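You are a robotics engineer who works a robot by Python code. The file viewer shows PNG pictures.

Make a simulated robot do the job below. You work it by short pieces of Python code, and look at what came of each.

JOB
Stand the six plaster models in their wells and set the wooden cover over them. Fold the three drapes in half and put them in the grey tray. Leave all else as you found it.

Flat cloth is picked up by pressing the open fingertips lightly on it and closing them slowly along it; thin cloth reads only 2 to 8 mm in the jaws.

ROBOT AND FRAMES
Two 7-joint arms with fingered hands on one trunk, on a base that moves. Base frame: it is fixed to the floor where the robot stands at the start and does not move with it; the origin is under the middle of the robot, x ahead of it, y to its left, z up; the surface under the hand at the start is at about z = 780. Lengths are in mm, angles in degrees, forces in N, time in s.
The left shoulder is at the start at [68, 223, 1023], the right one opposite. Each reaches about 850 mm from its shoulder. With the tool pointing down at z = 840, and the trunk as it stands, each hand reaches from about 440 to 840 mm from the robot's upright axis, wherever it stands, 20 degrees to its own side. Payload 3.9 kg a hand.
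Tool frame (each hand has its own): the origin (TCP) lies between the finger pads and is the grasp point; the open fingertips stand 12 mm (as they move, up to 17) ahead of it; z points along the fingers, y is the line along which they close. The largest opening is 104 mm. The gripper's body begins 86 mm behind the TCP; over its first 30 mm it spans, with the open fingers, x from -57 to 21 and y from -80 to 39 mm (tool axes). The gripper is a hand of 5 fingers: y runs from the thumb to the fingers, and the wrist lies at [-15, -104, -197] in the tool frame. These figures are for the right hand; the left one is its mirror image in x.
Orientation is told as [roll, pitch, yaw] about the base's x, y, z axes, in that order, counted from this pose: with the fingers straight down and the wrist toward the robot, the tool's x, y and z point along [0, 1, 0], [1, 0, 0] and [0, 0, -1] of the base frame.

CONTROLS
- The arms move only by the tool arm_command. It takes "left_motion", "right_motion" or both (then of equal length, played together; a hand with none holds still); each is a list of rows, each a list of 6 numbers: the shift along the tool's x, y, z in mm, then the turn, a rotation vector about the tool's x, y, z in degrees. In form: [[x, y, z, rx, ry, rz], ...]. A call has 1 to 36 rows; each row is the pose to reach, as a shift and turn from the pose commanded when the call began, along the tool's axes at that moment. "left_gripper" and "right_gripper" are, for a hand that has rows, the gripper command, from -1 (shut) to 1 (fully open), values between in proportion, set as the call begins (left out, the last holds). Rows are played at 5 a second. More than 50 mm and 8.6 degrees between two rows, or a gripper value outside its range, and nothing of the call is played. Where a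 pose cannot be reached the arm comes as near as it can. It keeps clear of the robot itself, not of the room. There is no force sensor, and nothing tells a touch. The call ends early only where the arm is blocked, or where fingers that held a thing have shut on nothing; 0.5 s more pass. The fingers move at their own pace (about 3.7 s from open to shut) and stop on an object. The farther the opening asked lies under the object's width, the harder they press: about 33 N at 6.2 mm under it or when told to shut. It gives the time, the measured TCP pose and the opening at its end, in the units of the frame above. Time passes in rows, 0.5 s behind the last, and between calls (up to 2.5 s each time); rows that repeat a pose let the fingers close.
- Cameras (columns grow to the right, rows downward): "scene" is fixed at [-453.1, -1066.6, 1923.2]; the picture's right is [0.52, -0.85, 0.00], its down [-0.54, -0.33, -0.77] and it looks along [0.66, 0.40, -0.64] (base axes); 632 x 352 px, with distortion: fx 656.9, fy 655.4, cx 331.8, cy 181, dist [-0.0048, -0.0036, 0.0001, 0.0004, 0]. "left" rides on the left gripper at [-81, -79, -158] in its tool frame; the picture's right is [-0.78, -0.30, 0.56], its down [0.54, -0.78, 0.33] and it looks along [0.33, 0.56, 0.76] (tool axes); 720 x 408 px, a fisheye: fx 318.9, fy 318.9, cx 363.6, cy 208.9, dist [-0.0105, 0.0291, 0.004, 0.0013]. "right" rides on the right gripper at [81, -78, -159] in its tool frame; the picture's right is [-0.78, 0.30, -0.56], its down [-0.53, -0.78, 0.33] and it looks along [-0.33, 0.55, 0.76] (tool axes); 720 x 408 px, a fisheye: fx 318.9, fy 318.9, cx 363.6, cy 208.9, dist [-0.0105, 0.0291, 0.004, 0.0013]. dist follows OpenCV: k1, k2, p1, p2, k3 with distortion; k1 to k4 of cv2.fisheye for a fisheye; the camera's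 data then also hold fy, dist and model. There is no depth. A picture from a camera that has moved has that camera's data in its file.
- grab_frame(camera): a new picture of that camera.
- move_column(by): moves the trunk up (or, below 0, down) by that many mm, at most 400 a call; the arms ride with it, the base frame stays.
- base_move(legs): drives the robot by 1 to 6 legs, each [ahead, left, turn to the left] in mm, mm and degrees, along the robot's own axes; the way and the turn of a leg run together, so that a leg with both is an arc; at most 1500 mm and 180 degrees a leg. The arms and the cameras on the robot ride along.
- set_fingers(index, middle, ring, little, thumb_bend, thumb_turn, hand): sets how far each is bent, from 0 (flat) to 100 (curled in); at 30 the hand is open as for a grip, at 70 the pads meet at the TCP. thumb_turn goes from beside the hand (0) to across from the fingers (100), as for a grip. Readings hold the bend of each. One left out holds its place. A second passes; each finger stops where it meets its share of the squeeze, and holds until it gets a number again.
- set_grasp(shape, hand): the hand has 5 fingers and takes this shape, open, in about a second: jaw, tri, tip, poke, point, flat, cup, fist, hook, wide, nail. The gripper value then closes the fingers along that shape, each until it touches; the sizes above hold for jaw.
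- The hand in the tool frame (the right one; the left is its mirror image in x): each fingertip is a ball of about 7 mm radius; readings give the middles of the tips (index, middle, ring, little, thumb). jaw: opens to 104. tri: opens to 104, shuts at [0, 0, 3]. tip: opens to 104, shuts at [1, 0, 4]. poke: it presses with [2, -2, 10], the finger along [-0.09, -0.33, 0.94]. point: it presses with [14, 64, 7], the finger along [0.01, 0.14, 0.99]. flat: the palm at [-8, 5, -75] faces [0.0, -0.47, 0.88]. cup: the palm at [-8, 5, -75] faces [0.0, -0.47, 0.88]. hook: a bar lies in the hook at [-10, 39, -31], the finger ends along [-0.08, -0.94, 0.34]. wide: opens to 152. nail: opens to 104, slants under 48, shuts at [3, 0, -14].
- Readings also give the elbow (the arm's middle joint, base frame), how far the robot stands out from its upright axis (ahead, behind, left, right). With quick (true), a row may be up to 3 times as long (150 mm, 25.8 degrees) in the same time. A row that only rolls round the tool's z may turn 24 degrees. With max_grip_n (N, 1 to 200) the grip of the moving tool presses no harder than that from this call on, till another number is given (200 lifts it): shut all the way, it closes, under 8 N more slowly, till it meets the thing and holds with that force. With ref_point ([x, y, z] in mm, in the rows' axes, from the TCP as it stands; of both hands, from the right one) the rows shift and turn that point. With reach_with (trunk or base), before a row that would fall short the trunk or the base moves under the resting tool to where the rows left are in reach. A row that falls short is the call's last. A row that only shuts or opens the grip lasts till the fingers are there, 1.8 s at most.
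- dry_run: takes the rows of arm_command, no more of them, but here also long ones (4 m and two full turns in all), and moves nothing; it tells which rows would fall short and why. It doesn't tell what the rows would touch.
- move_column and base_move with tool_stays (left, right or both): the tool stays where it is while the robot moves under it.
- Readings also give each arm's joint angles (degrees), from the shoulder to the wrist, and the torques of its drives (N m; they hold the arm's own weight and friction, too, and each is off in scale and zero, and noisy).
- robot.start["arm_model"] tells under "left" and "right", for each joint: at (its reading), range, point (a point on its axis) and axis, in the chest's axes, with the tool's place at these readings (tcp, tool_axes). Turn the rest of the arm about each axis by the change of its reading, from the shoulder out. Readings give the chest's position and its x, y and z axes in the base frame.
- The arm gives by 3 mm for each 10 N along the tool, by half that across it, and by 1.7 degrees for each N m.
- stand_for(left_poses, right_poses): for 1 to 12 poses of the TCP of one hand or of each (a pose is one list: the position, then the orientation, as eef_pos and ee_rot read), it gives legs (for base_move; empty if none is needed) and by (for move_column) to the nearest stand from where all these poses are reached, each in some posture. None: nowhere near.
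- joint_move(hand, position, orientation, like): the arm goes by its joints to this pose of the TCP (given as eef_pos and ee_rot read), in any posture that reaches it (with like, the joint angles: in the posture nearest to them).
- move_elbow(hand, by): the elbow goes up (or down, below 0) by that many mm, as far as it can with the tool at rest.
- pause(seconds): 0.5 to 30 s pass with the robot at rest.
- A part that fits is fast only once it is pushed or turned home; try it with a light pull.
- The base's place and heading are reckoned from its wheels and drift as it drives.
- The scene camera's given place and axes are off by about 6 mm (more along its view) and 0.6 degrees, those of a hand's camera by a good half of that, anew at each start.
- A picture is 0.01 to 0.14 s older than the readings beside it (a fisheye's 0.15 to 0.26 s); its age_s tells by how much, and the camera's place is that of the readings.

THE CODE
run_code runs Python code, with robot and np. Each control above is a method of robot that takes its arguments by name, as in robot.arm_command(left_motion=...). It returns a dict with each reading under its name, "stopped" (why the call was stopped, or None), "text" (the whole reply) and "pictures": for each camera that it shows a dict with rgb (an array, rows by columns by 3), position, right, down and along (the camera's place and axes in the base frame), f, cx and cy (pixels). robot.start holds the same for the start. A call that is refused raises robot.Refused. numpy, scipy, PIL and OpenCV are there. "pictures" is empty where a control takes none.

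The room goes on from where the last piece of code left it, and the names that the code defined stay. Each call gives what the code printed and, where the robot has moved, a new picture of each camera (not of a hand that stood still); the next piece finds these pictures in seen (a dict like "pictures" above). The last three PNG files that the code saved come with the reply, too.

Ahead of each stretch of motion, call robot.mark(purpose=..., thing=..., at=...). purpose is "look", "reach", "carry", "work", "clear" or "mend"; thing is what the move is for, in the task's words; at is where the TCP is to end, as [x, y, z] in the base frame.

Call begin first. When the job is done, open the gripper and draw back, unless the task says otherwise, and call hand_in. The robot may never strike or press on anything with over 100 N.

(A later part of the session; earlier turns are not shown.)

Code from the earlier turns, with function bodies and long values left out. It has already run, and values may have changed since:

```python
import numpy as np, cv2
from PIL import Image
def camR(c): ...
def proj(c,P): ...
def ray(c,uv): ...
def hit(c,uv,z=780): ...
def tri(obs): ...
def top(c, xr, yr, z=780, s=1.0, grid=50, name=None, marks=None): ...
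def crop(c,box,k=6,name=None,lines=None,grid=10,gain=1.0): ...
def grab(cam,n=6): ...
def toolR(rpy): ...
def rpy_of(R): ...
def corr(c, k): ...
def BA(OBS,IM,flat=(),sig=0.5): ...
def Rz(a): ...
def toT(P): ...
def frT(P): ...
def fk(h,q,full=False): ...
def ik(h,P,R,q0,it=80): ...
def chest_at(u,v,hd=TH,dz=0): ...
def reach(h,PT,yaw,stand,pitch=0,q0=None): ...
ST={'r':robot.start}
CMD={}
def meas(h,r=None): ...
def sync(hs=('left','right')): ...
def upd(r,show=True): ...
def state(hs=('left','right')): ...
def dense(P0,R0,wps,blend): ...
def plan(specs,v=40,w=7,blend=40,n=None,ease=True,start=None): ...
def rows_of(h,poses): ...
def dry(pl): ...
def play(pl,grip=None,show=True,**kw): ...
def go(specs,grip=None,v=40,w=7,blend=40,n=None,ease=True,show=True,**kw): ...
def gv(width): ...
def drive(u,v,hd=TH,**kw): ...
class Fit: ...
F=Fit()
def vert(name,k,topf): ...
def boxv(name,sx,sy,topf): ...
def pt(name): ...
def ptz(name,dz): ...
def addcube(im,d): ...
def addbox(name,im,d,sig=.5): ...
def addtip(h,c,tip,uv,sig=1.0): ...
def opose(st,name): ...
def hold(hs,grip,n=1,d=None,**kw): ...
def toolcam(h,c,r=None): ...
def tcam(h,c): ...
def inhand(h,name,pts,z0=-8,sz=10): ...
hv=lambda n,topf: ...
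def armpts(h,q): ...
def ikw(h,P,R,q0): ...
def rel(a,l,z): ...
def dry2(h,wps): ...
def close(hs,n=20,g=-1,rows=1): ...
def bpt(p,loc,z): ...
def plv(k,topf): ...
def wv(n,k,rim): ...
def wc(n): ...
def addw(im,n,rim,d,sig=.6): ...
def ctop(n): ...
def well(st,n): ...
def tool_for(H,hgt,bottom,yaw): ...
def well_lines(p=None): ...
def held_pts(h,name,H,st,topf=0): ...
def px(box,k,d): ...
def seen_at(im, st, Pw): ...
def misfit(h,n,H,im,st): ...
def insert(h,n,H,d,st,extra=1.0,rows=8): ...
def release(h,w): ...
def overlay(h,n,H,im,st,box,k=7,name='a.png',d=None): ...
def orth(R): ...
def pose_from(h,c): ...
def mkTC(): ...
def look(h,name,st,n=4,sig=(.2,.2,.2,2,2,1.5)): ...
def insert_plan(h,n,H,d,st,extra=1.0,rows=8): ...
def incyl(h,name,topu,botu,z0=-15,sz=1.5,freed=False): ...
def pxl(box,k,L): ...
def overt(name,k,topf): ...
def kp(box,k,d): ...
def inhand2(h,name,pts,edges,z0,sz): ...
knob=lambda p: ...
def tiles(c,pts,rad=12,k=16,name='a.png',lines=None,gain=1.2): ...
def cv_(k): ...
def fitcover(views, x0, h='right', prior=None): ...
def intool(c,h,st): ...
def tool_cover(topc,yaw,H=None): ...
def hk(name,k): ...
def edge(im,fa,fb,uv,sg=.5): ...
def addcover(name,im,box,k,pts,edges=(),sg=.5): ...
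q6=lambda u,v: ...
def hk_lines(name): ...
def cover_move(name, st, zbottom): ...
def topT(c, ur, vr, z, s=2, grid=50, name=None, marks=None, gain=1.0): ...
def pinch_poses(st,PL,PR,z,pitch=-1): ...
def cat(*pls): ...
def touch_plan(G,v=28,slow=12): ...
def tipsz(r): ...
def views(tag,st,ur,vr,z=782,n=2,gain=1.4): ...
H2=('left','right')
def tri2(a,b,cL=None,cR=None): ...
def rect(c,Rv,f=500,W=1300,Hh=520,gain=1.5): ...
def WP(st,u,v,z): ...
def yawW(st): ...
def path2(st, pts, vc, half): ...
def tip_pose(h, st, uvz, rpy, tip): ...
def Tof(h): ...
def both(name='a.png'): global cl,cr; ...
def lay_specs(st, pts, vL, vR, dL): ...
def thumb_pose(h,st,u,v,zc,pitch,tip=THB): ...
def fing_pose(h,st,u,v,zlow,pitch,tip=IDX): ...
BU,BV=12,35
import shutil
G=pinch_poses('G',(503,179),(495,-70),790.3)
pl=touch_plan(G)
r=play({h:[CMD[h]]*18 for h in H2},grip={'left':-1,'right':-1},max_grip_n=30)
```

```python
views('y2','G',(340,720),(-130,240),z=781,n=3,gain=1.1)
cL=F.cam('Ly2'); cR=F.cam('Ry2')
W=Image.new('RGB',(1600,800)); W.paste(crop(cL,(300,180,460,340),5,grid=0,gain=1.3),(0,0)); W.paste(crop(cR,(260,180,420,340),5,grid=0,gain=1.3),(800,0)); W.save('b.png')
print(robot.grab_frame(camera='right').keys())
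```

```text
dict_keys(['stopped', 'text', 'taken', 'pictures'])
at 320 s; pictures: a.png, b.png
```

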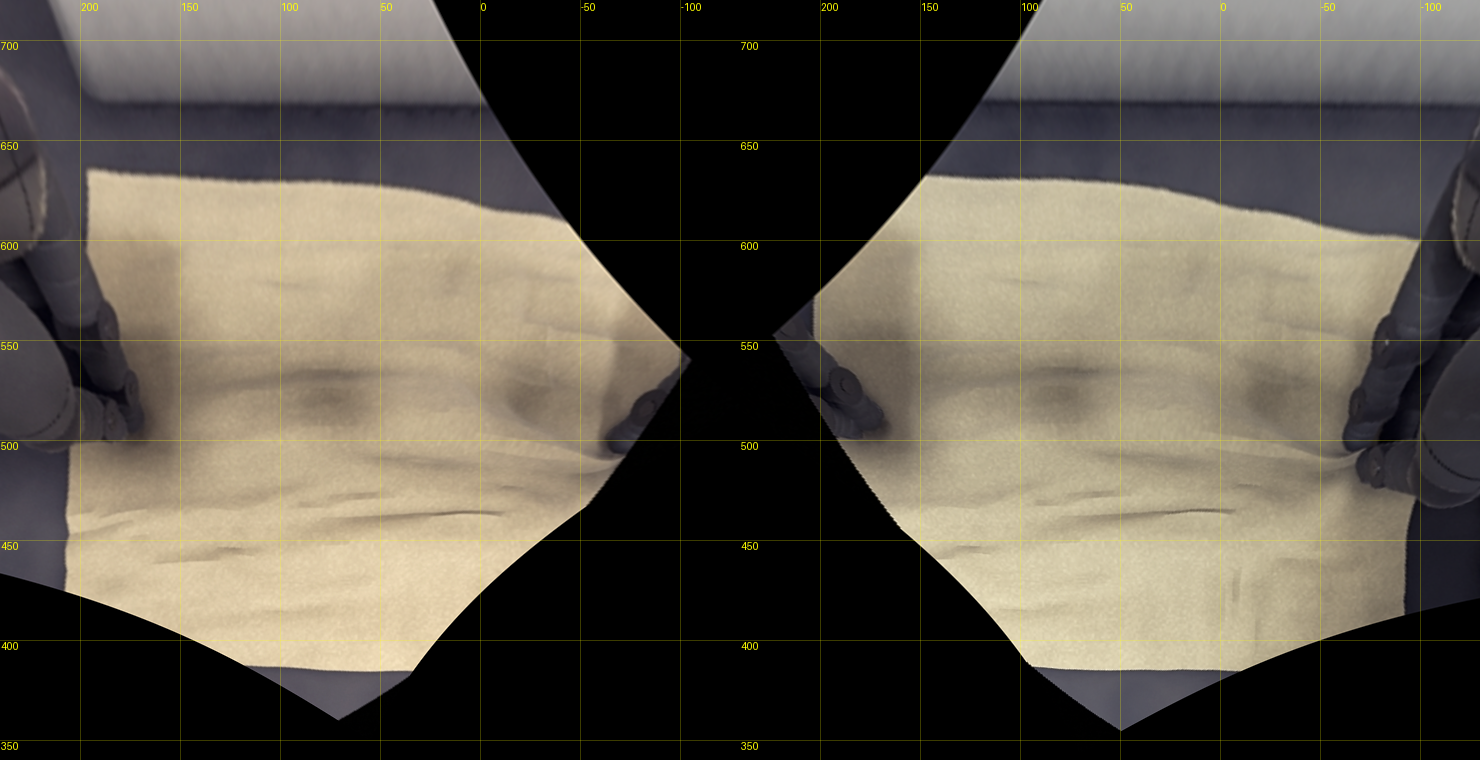

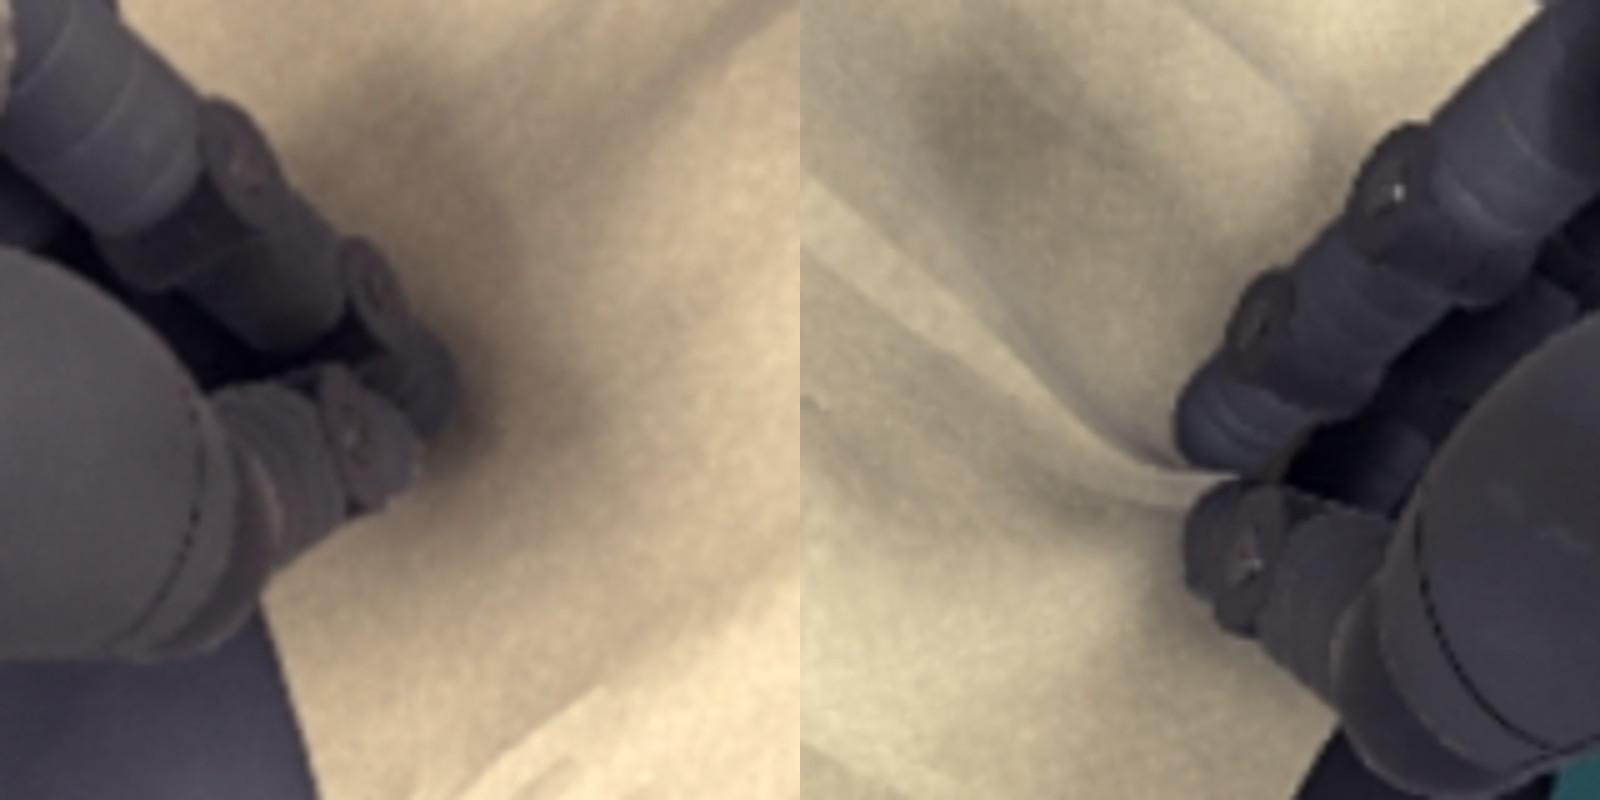

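```python
yG=yawW('G')
PR0=CMD['right'][0].copy(); PL0=CMD['left'][0].copy()
p1={'left':[(PL0+[0,0,z],CMD['left'][1]) for z in (6,12,16)],'right':[(PR0+[0,0,z],CMD['right'][1]) for z in (3,8,14)]}
robot.mark(purpose='mend',thing='yellow drape',at=(PL0+[0,0,16]).round().tolist())
r=play(p1,show=False)
p2={'left':[CMD['left']]*14,'right':[(PR0+[0,0,z],CMD['right'][1]) for z in list(np.linspace(18,42,8))+[42]*6]}
r=play(p2,grip={'left':1}); tipsz(r); print(r['right_fingertips'])
views('y3','G',(340,720),(-130,240),z=781,n=3,gain=1.1)
```

```text
left [531.2, 26.1, 807.4] [-0.1, -1.0, -18.3] w 101.8 q [101.6, 48.0, -94.7, 126.6, 49.5, -79.0, 82.3]
right [452.4, -209.7, 834.6] [-0.1, -1.3, -18.3] w 0.0 q [101.8, 40.0, -89.4, 126.3, 52.3, -89.1, 88.0]
t 323.8 base [22.9, 30.6, -16.9] chest [50.5, 21.9, 1033.7]
left err [-0.7  0.7 -1.3] rows 14
right err [-0.5  0.4  0.1] rows 14
left w 101.8 dz -1.3 tips (u,v,zlow) [[562.6, 170.9, 798.1], [562.9, 187.5, 797.0], [565.0, 203.4, 801.6], [445.1, 180.8, 797.1]]
right w 0.0 dz 0.1 tips (u,v,zlow) [[494.5, -64.3, 823.9], [493.3, -80.7, 824.3], [496.3, -98.6, 828.1], [482.7, -70.7, 826.3]]
[[5.5, -2.1, 3.6], [-10.9, -2.8, 3.3], [-28.7, 0.8, -0.4], [-41.5, 1.8, -10.9], [-1.2, -13.6, 1.0]]
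at 324 s; pictures: scene, right, left, a.png
```

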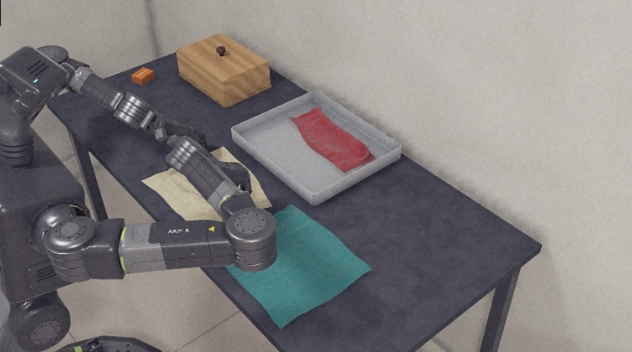

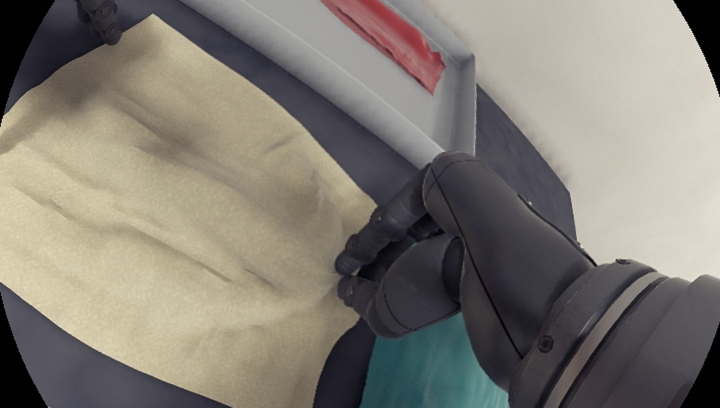

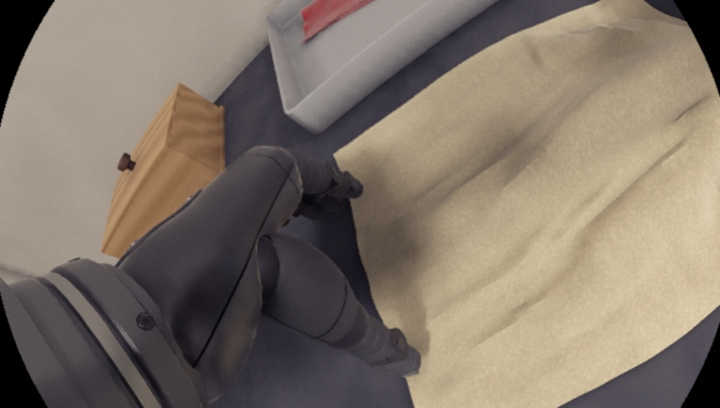

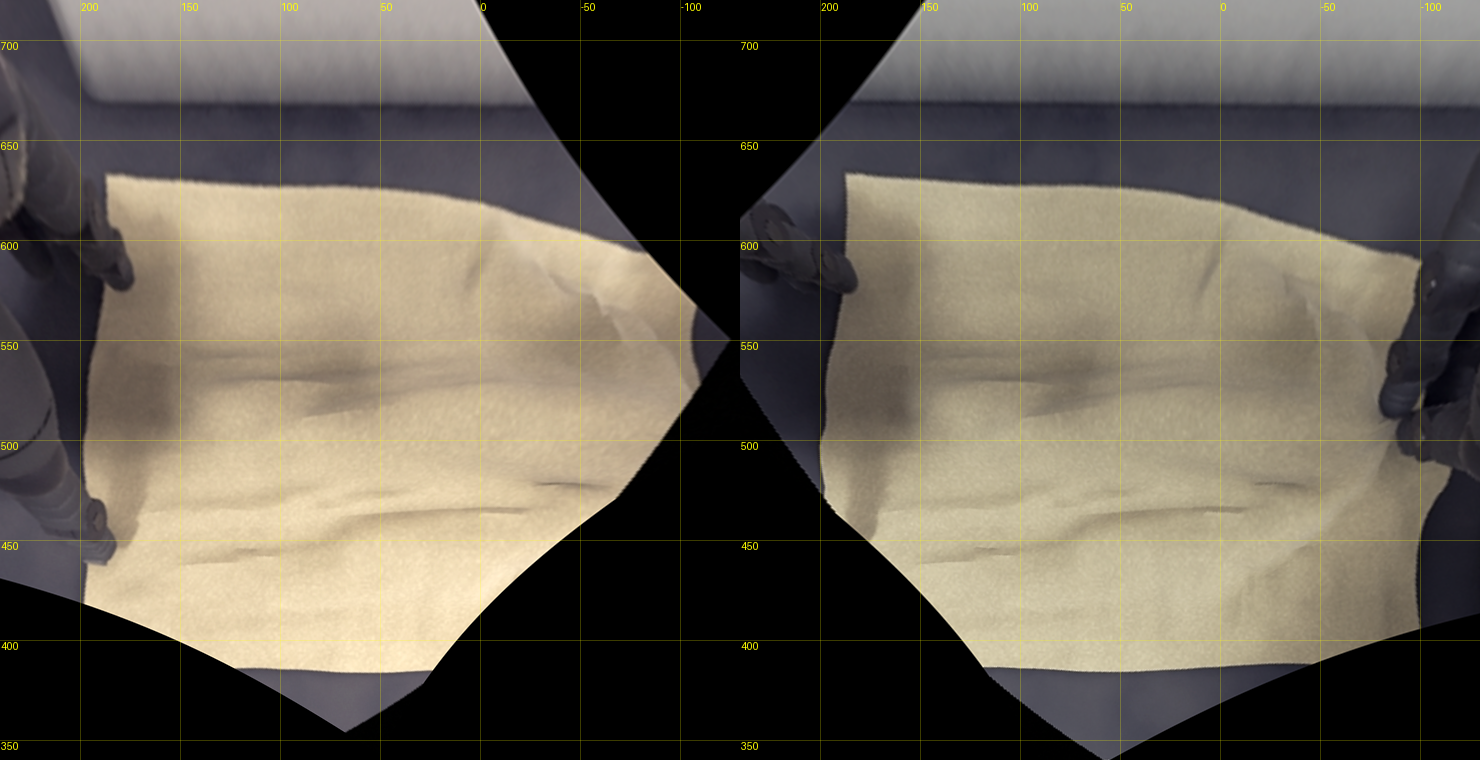

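```python
GL={'left':(WP('G',510,166,789.3),[0,-1,yG-3])}
pl={'left':[(WP('G',508,171,802),toolR([0,-1,yG-2.4])),(WP('G',510,166,796),toolR([0,-1,yG-3])),(WP('G',510,166,791.5),toolR([0,-1,yG-3])),(WP('G',510,166,789.3),toolR([0,-1,yG-3]))]}
r=play(pl); tipsz(r)
r=play({'left':[CMD['left']]*18},grip={'left':-1},max_grip_n=30); tipsz(r)
print(r['left_bend'],r['left_fingertips'])
views('y4','G',(340,720),(-130,240),z=781,n=2,gain=1.1)
```

```text
left [532.9, 13.0, 790.6] [-0.2, -1.1, -19.5] w 101.8 q [99.3, 45.7, -95.6, 124.7, 46.6, -77.7, 82.6]
t 324.9 base [22.9, 30.6, -16.9] chest [50.2, 21.9, 1033.8]
left err [-0.3  0.7  1.3] rows 4
left w 101.8 dz 1.3 tips (u,v,zlow) [[567.8, 157.7, 781.4], [569.8, 174.3, 780.3], [570.8, 190.1, 784.9], [450.6, 169.9, 780.2]]
right w 0.0 dz 0.3 tips (u,v,zlow) [[494.2, -64.4, 824.1], [493.0, -80.8, 824.5], [496.0, -98.7, 828.3], [482.4, -70.8, 826.5]]
left [533.5, 12.7, 791.6] [-0.1, -1.2, -19.6] w 0.0 q [99.4, 45.6, -95.5, 124.6, 46.7, -77.7, 82.4]
t 331.7 base [22.9, 30.6, -16.9] chest [50.1, 21.9, 1033.7]
left err [0.3 0.4 2.3] rows 18
left w 0.0 dz 2.3 tips (u,v,zlow) [[508.2, 160.4, 781.8], [509.9, 177.0, 781.9], [510.3, 194.6, 784.0], [497.1, 166.5, 782.7]]
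right w 0.0 dz 0.2 tips (u,v,zlow) [[495.0, -64.4, 824.0], [493.8, -80.8, 824.4], [496.9, -98.6, 828.2], [483.3, -70.8, 826.4]]
[71.0, 72.0, 72.0, 72.0, 63.0, 100.0] [[-6.1, -1.7, 2.8], [10.5, -0.9, 2.7], [28.1, -1.3, 0.5], [43.5, 2.2, -12.2], [-0.6, -13.1, 1.6]]
at 332 s; pictures: scene, left, a.png
```

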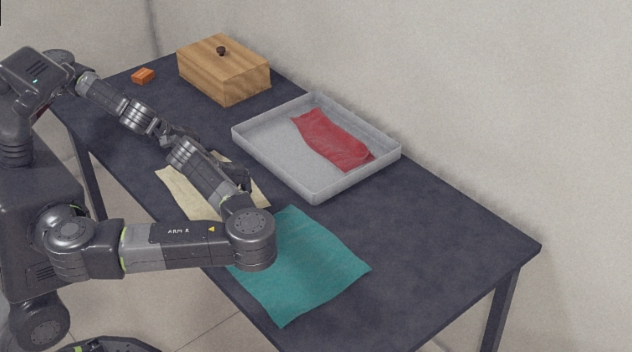

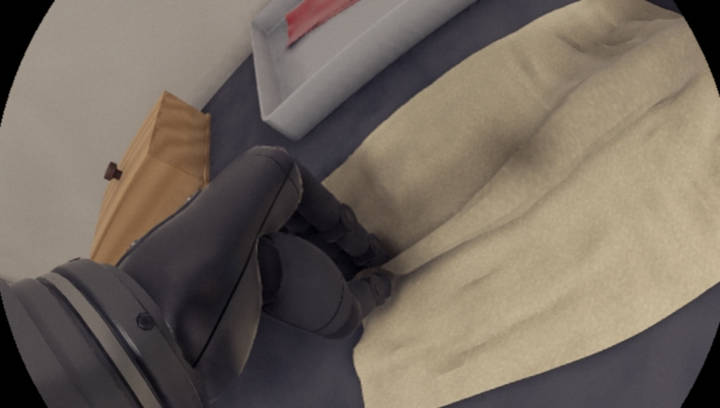

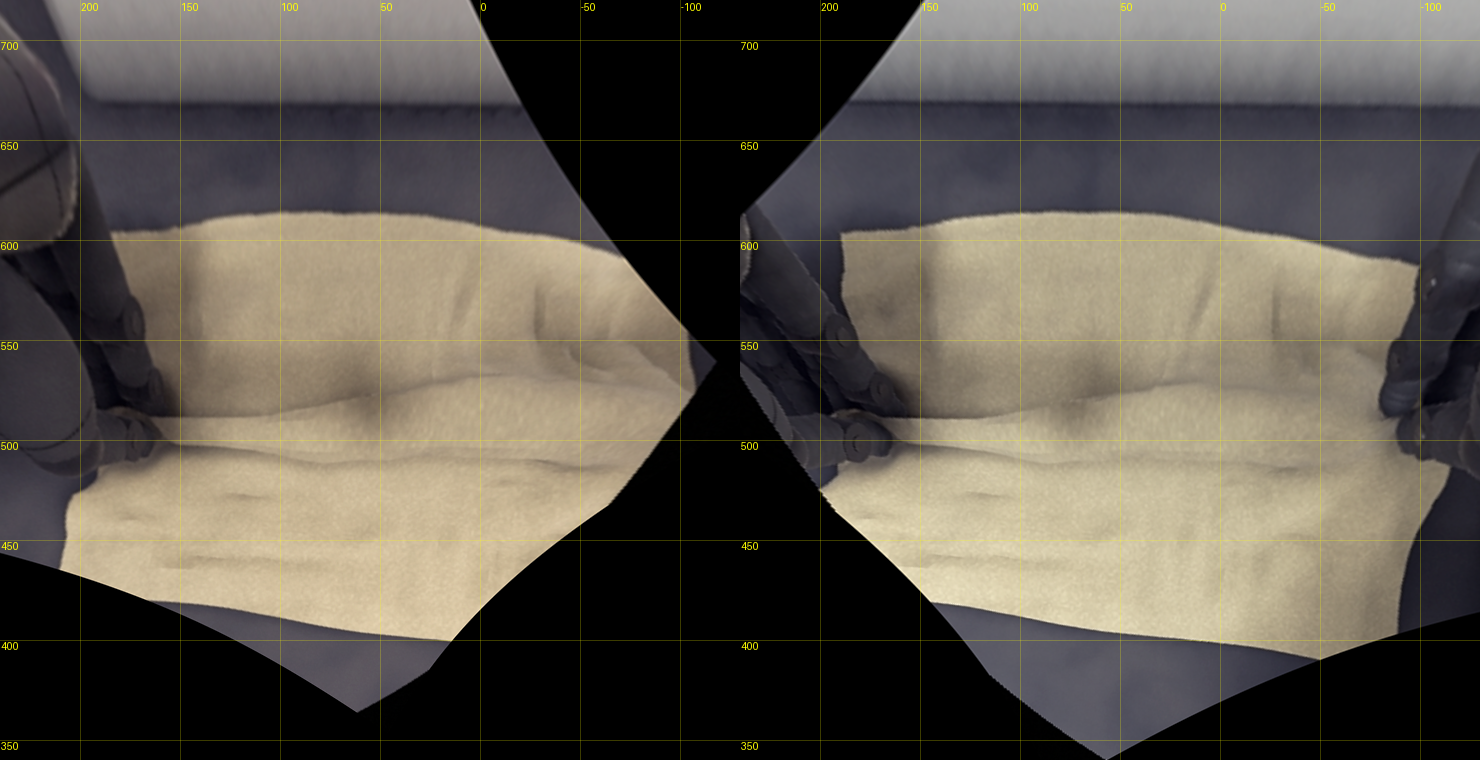

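```python
pl=plan({'left':[(WP('G',509,168,830),[0,-2,yG-2]),(WP('G',515,168,895),[0,-6,yG]),(WP('G',600,131,928),[0,-6,yG])],
         'right':[(WP('G',498,-71,850),[0,-2,yG-1.5]),(WP('G',510,-73,900),[0,-6,yG]),(WP('G',600,-112,932),[0,-6,yG])]},v=18,blend=30)
print(len(pl['left'])); print(dry(pl)[:200])
robot.mark(purpose='work',thing='yellow drape',at=pl['right'][-1][0].round().tolist())
r=play(pl)
both('a.png'); cs=grab('scene',4); crop(cs,(150,90,330,230),6,'b.png',grid=0,gain=1.2)
```

```text
14
every row is in reach
left fingertips at the last pose, as now bent (base frame): [[607.0, -51.0, 924.0], [612.0, -35.0, 924.0], [616.0, -19.0, 927.0], [622.0, -5.0, 939.0], [597.0, -42.0, 925.0]]
rig
left [608.8, -46.3, 927.5] [-0.2, -6.0, -16.6] w 0.0 q [112.6, 34.2, -87.8, 105.2, 60.1, -81.8, 72.9]
right [539.7, -280.2, 931.9] [-0.1, -6.0, -16.8] w 0.0 q [110.4, 42.0, -84.3, 107.2, 60.5, -81.2, 66.3]
t 335.0 base [22.9, 30.6, -16.9] chest [51.0, 21.2, 1033.6]
left err [-0.6  0.7 -0.5] rows 14
right err [ 0.1 -0.4 -0.1] rows 14
at 336 s; pictures: scene, right, left, a.png, b.png
```

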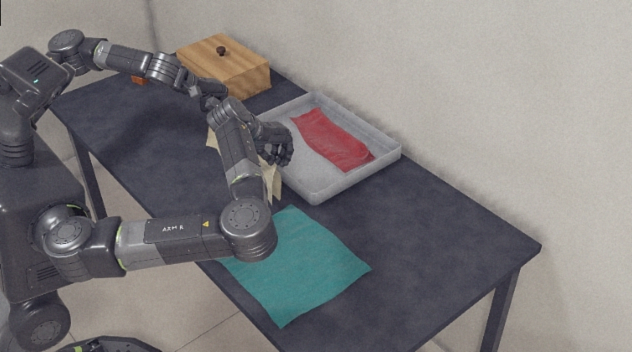

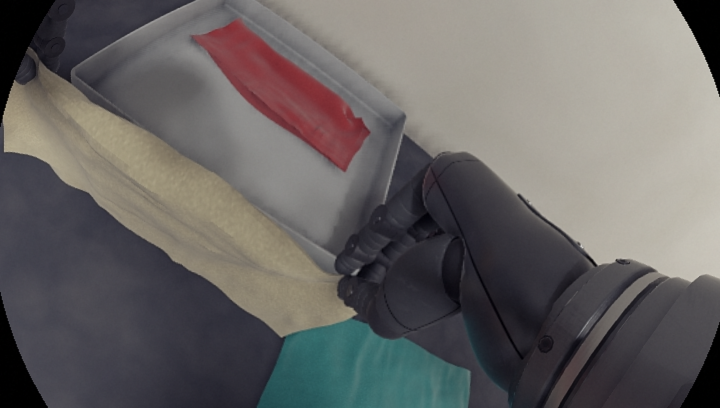

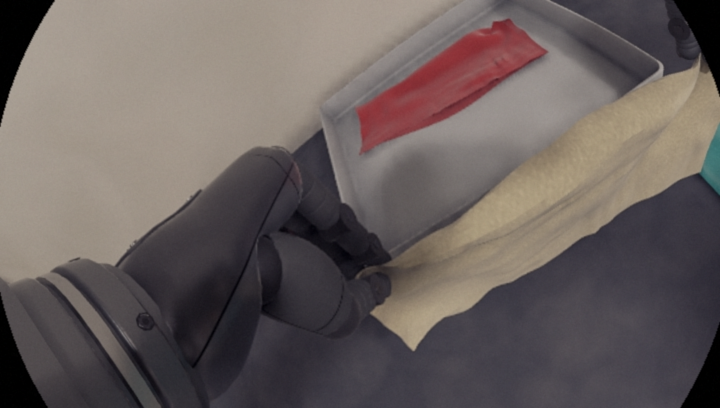

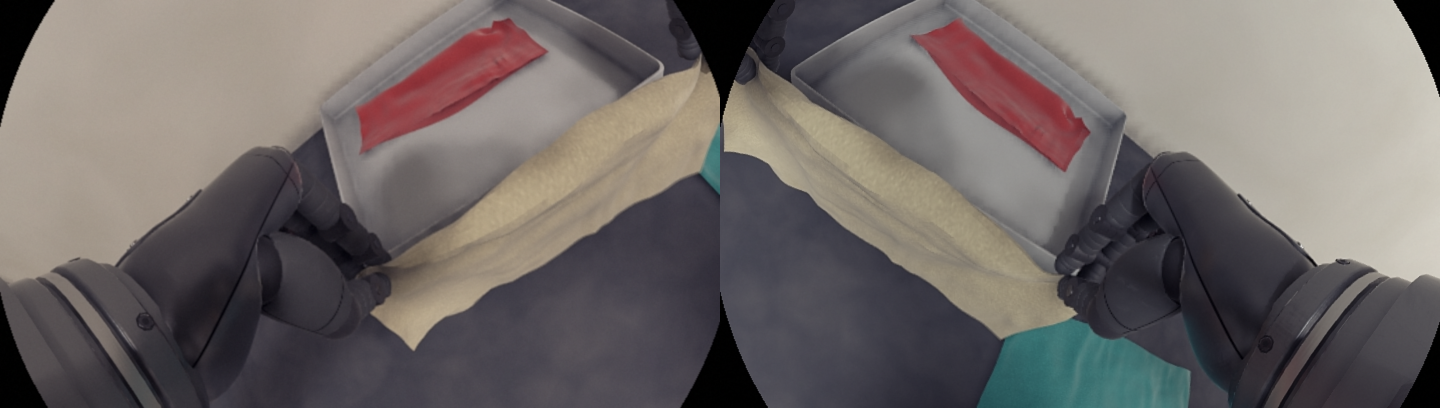

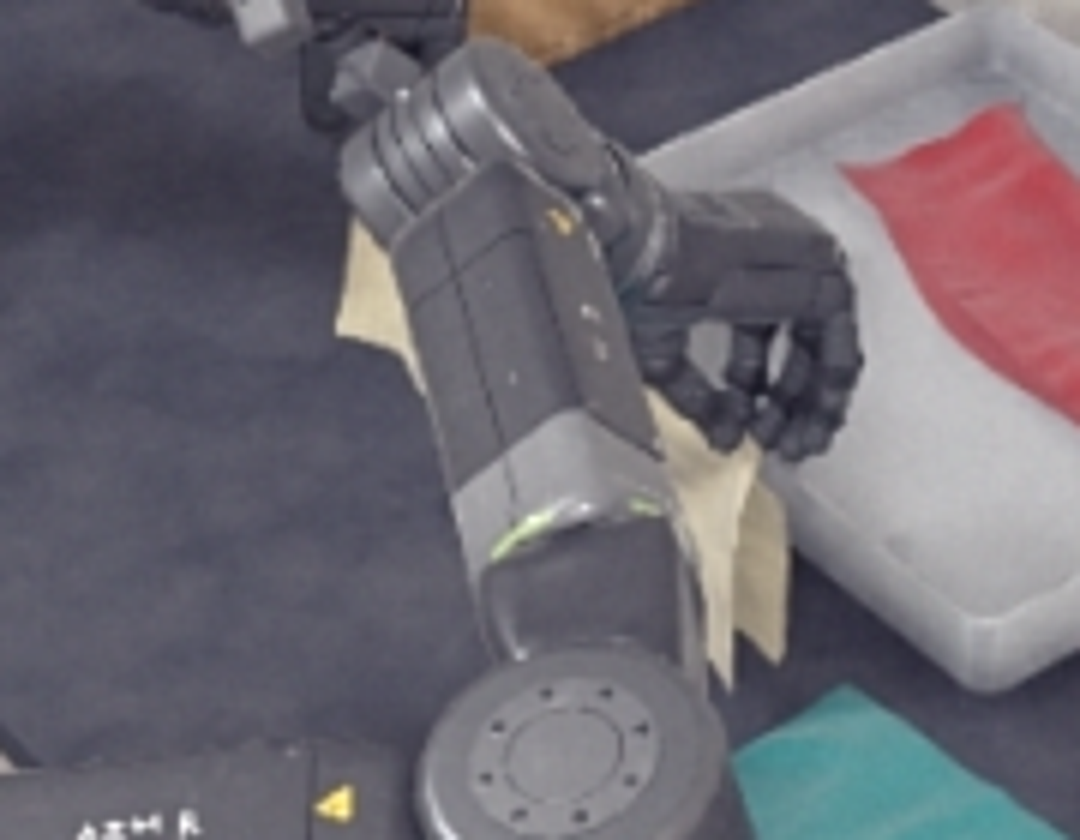

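```python
pts=[(645,912,-5),(692,892,-3),(734,862,-1),(770,832,0),(793,811,-2),(806,803,-3)]
pl=plan(lay_specs('G',pts,131,-112,[(0,-2)]*4+[(0,0)]*2),v=20,blend=25)
print(len(pl['left'])); t=dry(pl); print(t[:300])
if t.startswith('every'):
    robot.mark(purpose='work',thing='yellow drape',at=pl['right'][-1][0].round().tolist())
    r=play(pl)
    views('y5','G',(640,960),(-190,200),z=787,gain=1.1)
```

```text
15
every row is in reach
left fingertips at the last pose, as now bent (base frame): [[804.0, -111.0, 800.0], [809.0, -94.0, 799.0], [814.0, -78.0, 803.0], [820.0, -64.0, 815.0], [794.0, -101.0, 801.0]]
right fingertips at the last pose, as now bent (base frame): [[737.0, -333.0, 800.0], [731.0, -349.0
left [806.5, -105.7, 802.7] [0.0, -2.8, -16.7] w 0.0 q [97.9, 5.0, -86.5, 32.3, 64.0, -53.9, 34.6]
right [736.8, -339.5, 803.3] [-0.1, -2.9, -16.7] w 0.0 q [97.0, 12.2, -83.9, 37.5, 63.4, -54.0, 31.6]
t 339.7 base [22.9, 30.6, -16.9] chest [52.5, 20.8, 1033.3]
left err [-0.2  0.4 -0.3] rows 15
right err [-0.1 -0.6  0.3] rows 15
at 340 s; pictures: scene, right, left, a.png
```

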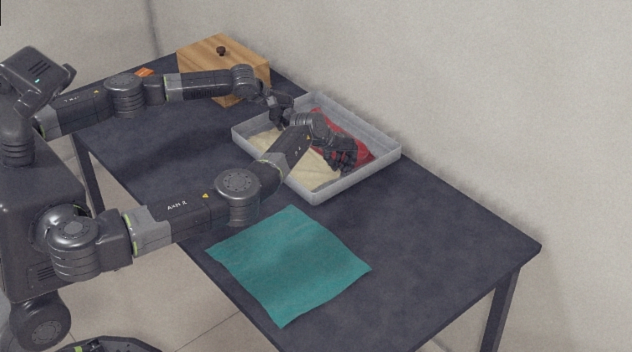

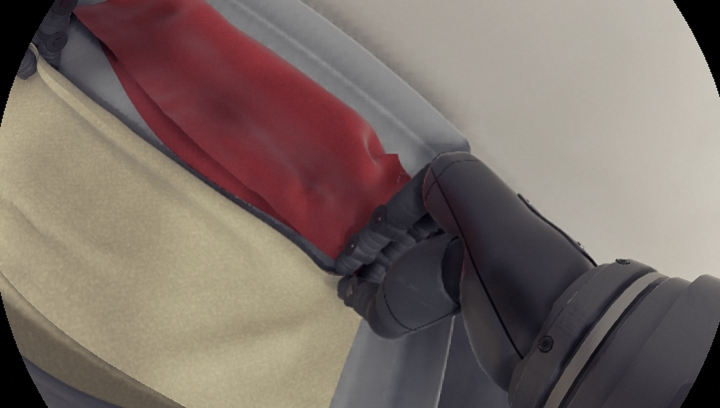

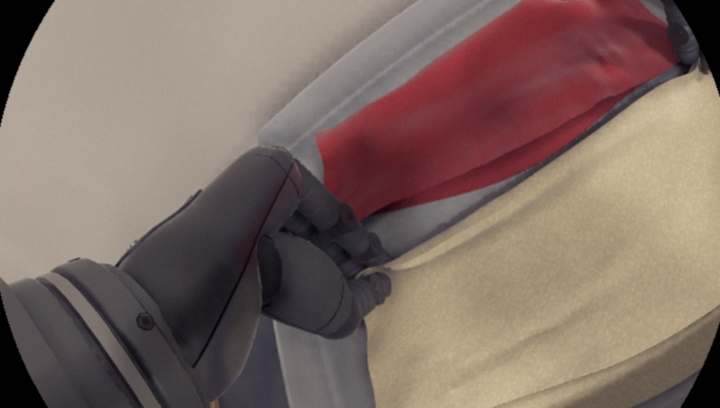

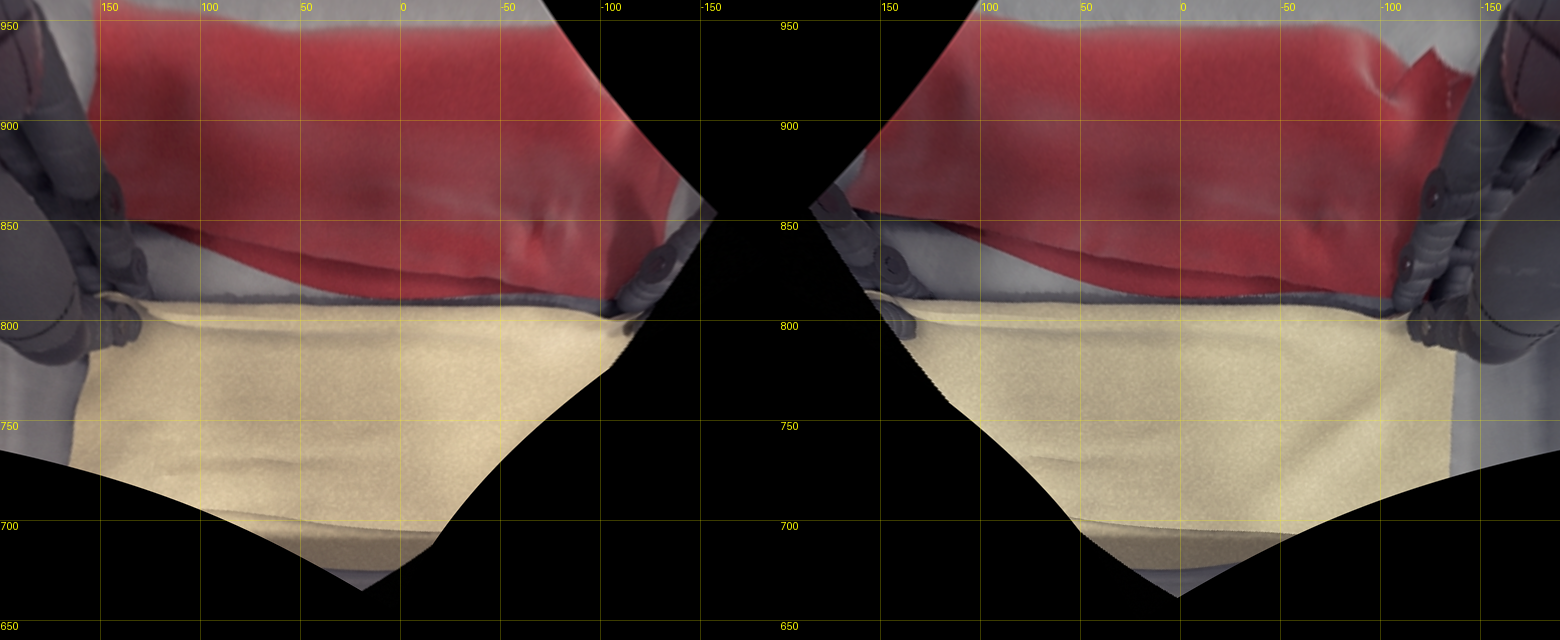

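```python
THB90=np.array([0,-53,2.5])
pl=cat({h:[CMD[h]]*3 for h in H2},
       plan({h:[(WP('G',812,v,812),[0,-5,yG]),(WP('G',812,v,836),[0,-10,yG]),thumb_pose(h,'G',732,v,822,-13,THB90)] for h,v in (('left',130),('right',-106))},v=7,w=3,blend=12))
print(len(pl['left'])); t=dry(pl); print(t[:300])
if t.startswith('every'):
    robot.mark(purpose='clear',thing='yellow drape',at=pl['right'][-1][0].round().tolist())
    r=play(pl,grip={'left':gv(90),'right':gv(90)}); tipsz(r); print(r['left_fingertips'][4],r['right_fingertips'][4])
    views('y6','G',(640,960),(-190,200),z=787,gain=1.1)
```

```text
14
every row is in reach
left fingertips at the last pose, as now bent (base frame): [[783.0, -105.0, 833.0], [787.0, -89.0, 832.0], [791.0, -72.0, 836.0], [796.0, -58.0, 848.0], [773.0, -96.0, 832.0]]
right fingertips at the last pose, as now bent (base frame): [[717.0, -321.0, 833.0], [711.0, -337.0,
left [784.2, -99.7, 836.5] [-0.2, -13.1, -16.6] w 88.2 q [101.0, 17.9, -92.8, 61.6, 49.9, -53.9, 58.7]
right [715.7, -326.5, 837.2] [0.1, -12.9, -16.9] w 89.7 q [99.3, 23.9, -89.2, 64.3, 50.0, -53.6, 53.9]
t 344.4 base [22.9, 30.6, -16.9] chest [52.1, 20.9, 1033.5]
left err [-0.2  0.8  0.1] rows 14
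right err [-1.   0.1  0.8] rows 14
left w 88.2 dz 0.1 tips (u,v,zlow) [[833.6, 124.4, 837.3], [834.2, 141.5, 837.4], [834.3, 157.7, 841.2], [731.9, 130.9, 814.4]]
right w 89.7 dz 0.8 tips (u,v,zlow) [[833.3, -101.0, 837.9], [833.5, -117.8, 837.6], [833.3, -135.0, 842.0], [730.7, -105.3, 814.5]]
[0.3, -52.8, 3.2] [0.7, -53.6, 3.8]
at 344 s; pictures: scene, right, left, a.png
```

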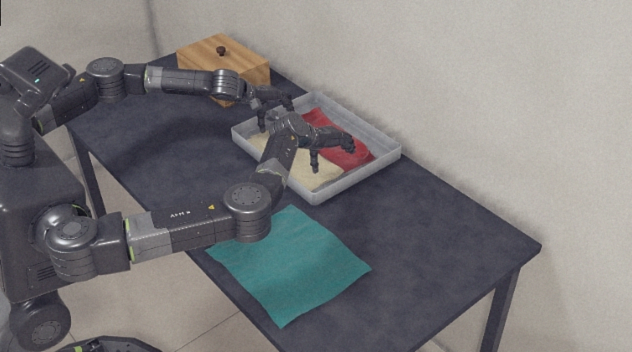

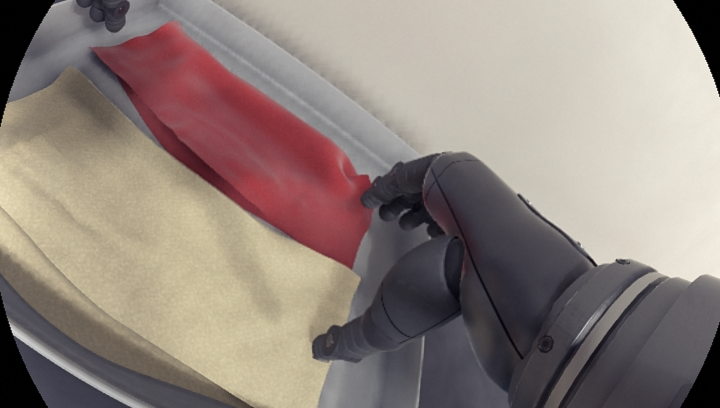

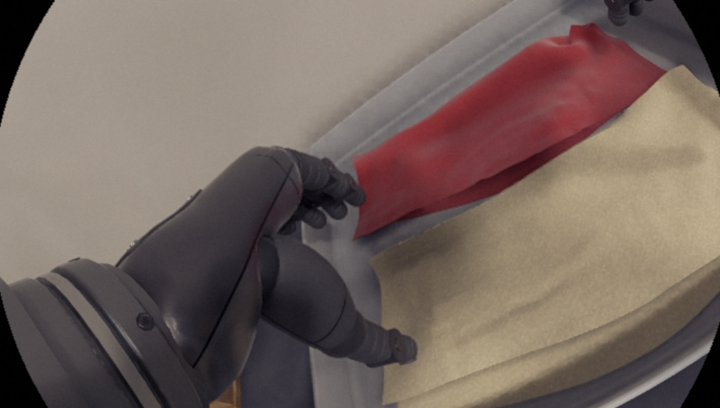

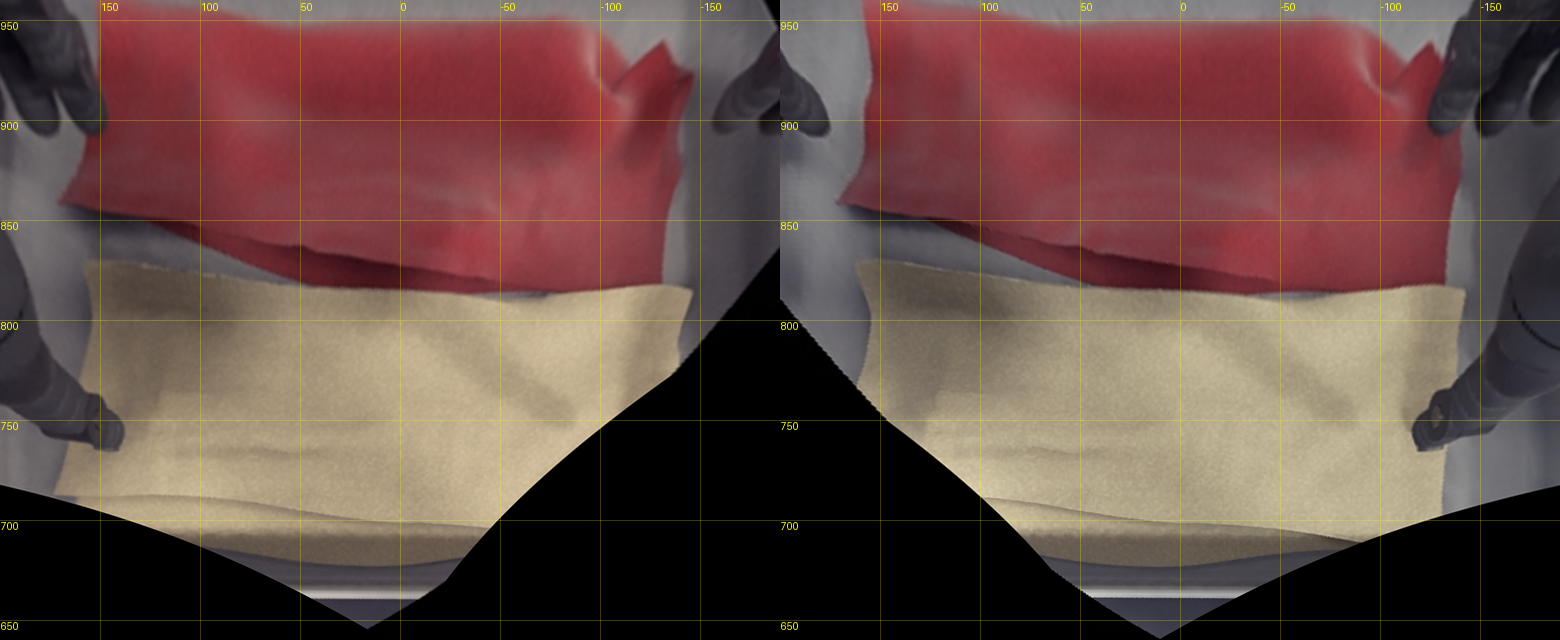

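```python
wl=[thumb_pose('left','G',u,v,z+7,-12,THB90) for u,v,z in ((733,116,812),(734,97,806),(734,85,798),(734,82,791.5),(734,82,788.3),(733,82,787.3),(729,82,787.2),(724,82,787.2),(719,82,787.2),(714,82,787.2),(712,82,787.2))]
pr=plan({'right':[(WP('G',780,-125,870),[0,-10,yG]),(WP('G',700,-150,885),[0,-5,yG])]},v=20,n=len(wl))
pr['right']=pr['right'][:len(wl)]
pl={'left':wl,'right':pr['right']}
t=dry(pl); print(t[:100])
if t.startswith('every'):
    robot.mark(purpose='work',thing='yellow drape',at=wl[-1][0].round().tolist())
    r=play(pl); tipsz(r)
    views('y7','G',(640,960),(-190,200),z=787,gain=1.1)
```

```text
every row is in reach
left fingertips at the last pose, as now bent (base frame): [[799.0, -160.0, 8
left [751.2, -140.3, 807.9] [0.1, -11.9, -16.7] w 90.8 q [99.1, 12.9, -94.7, 62.2, 46.8, -56.4, 65.2]
right [623.7, -345.2, 885.0] [0.1, -5.2, -16.7] w 89.7 q [104.8, 37.4, -86.6, 84.0, 59.9, -67.1, 51.8]
t 347.5 base [22.9, 30.6, -16.9] chest [51.2, 20.6, 1034.4]
left err [-0.5  0.5  0.2] rows 11
right err [-0.8 -0.3  0. ] rows 11
left w 90.8 dz 0.2 tips (u,v,zlow) [[813.8, 75.9, 807.6], [814.4, 93.0, 807.7], [814.5, 109.2, 811.7], [711.6, 82.7, 786.9]]
right w 89.7 dz 0.0 tips (u,v,zlow) [[751.1, -145.1, 878.8], [751.3, -161.9, 878.4], [751.8, -179.1, 882.8], [646.3, -149.8, 869.4]]
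at 348 s; pictures: scene, right, left, a.png
```

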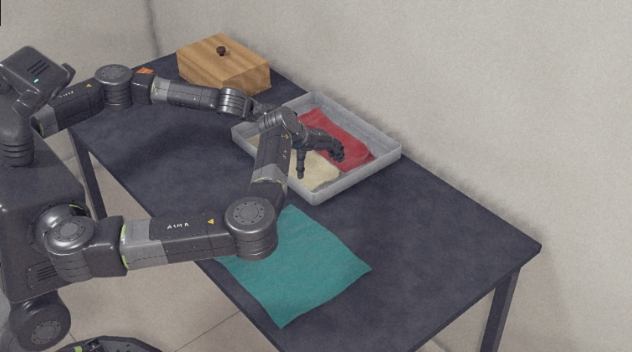

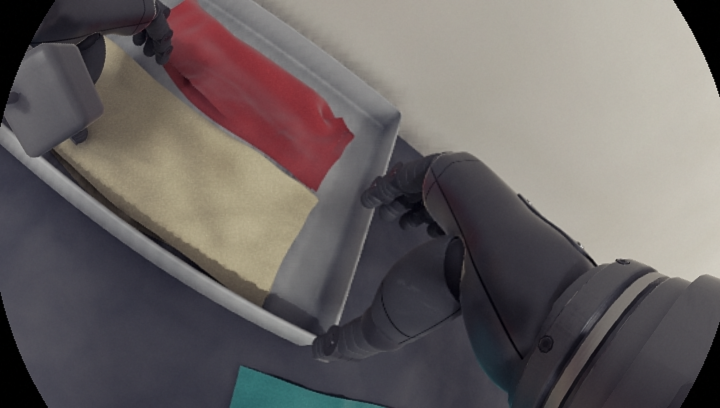

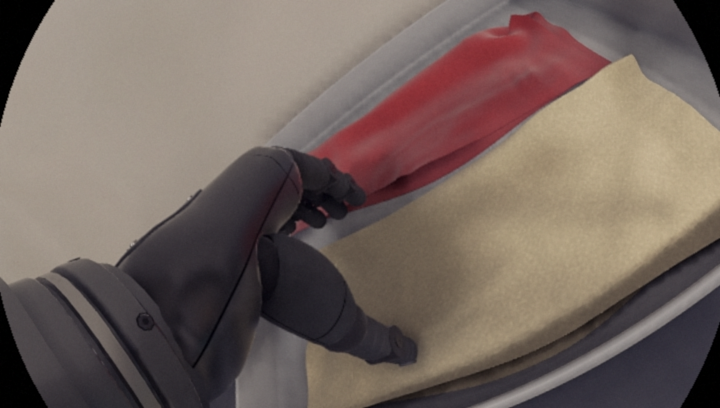

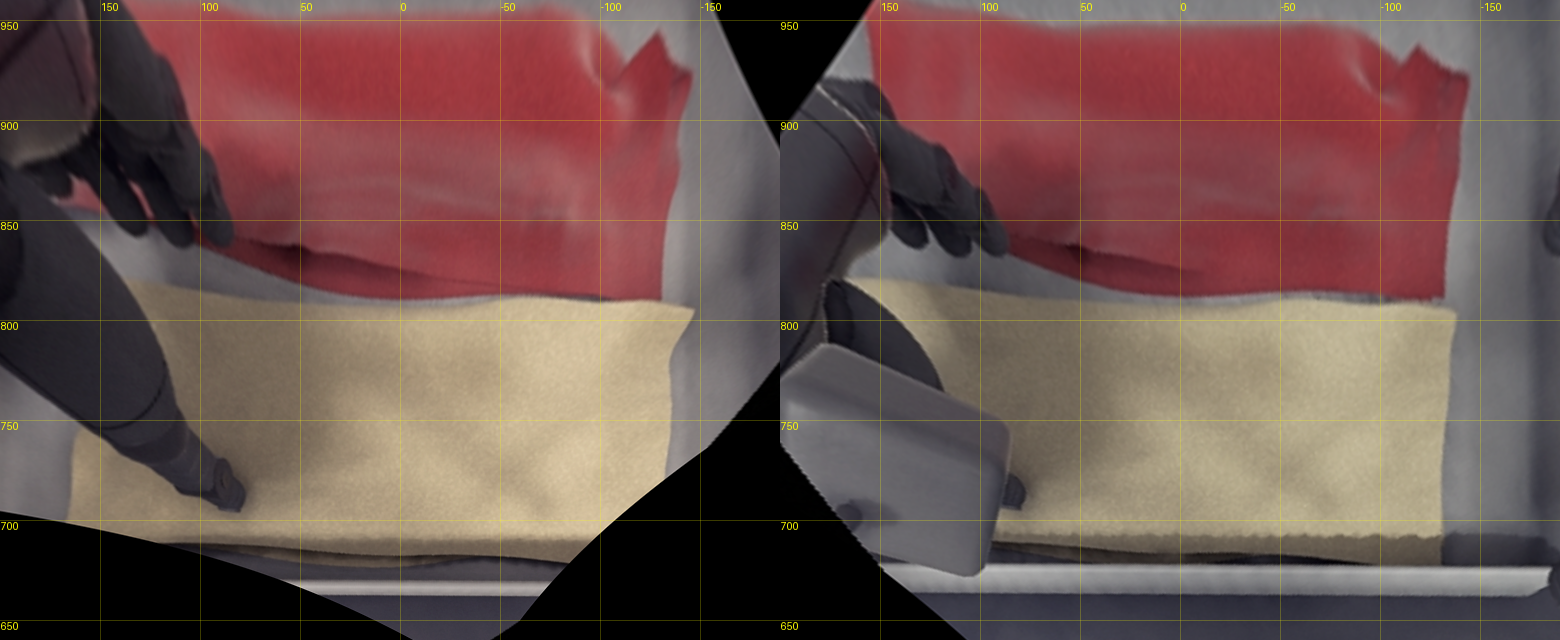

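```python
P0,_=Tof('left'); print(P0)
pa=plan({'left':[(WP('G',P0[0],P0[1],P0[2]+25),[0,-11,yG]),(WP('G',745,95,875),[0,-7,yG]),(WP('G',620,120,885),[0,-3,yG]),(WP('G',498,137,880),[0,-1,yG])],
         'right':[(WP('G',498,-107,880),[0,-1,yG])]},v=32,w=6,blend=25)
t=dry(pa); print(len(pa['left']),t[:100])
if t.startswith('every'):
    robot.mark(purpose='clear',thing='yellow drape',at=pa['left'][-1][0].round().tolist())
    r=play(pa)
    views('y8','G',(640,1000),(-200,210),z=787,gain=1.1); shutil.copy('a.png','b.png')
    robot.mark(purpose='reach',thing='teal drape',at=WP('G',497,-283,880).round().tolist())
    r=drive(13,-262,hd=-16.8)
    F.add_stand('H',ST['r']['robot x, y, heading'],(6,6,.5),F.p['stG'].copy()); CUR='H'
    views('t0','H',(340,720),(-470,-100),z=781,n=4,gain=1.5)
    for h in H2: print(Tof(h))
```

```text
[763.3  82.  807.7]
12 every row is in reach
left fingertips at the last pose, as now bent (base frame): [[561.0, -31.0, 87
left [513.3, -10.4, 879.3] [0.1, -1.0, -16.5] w 88.9 q [110.9, 39.7, -90.2, 125.0, 61.2, -87.9, 86.2]
right [442.8, -245.1, 879.9] [0.1, -0.9, -16.8] w 89.7 q [108.1, 47.5, -86.8, 127.2, 61.0, -86.7, 80.0]
t 350.6 base [22.9, 30.6, -16.9] chest [50.3, 21.4, 1033.9]
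left err [-0.1  1.6 -0.7] rows 12
right err [-0.5  0.6 -0.1] rows 12
left [426.2, -298.0, 879.3] [0.2, -1.0, -16.4] w 88.9 q [110.9, 39.6, -90.2, 125.0, 61.2, -87.9, 86.2]
right [355.9, -532.6, 879.9] [0.2, -0.9, -16.8] w 89.7 q [108.1, 47.5, -86.8, 127.1, 61.0, -86.7, 80.0]
t 353.1 base [-67.3, -255.8, -16.8] chest [-36.9, -266.3, 1033.9]
base in table frame [  10.4 -264.3    0. ]
(array([ 498.3, -162. ,  879.3]), array([  0.2,  -1. , -16.4]))
(array([ 498.3, -406.9,  879.9]), array([  0.2,  -0.9, -16.8]))
at 353 s; pictures: scene, right, left, b.png, a.png
```

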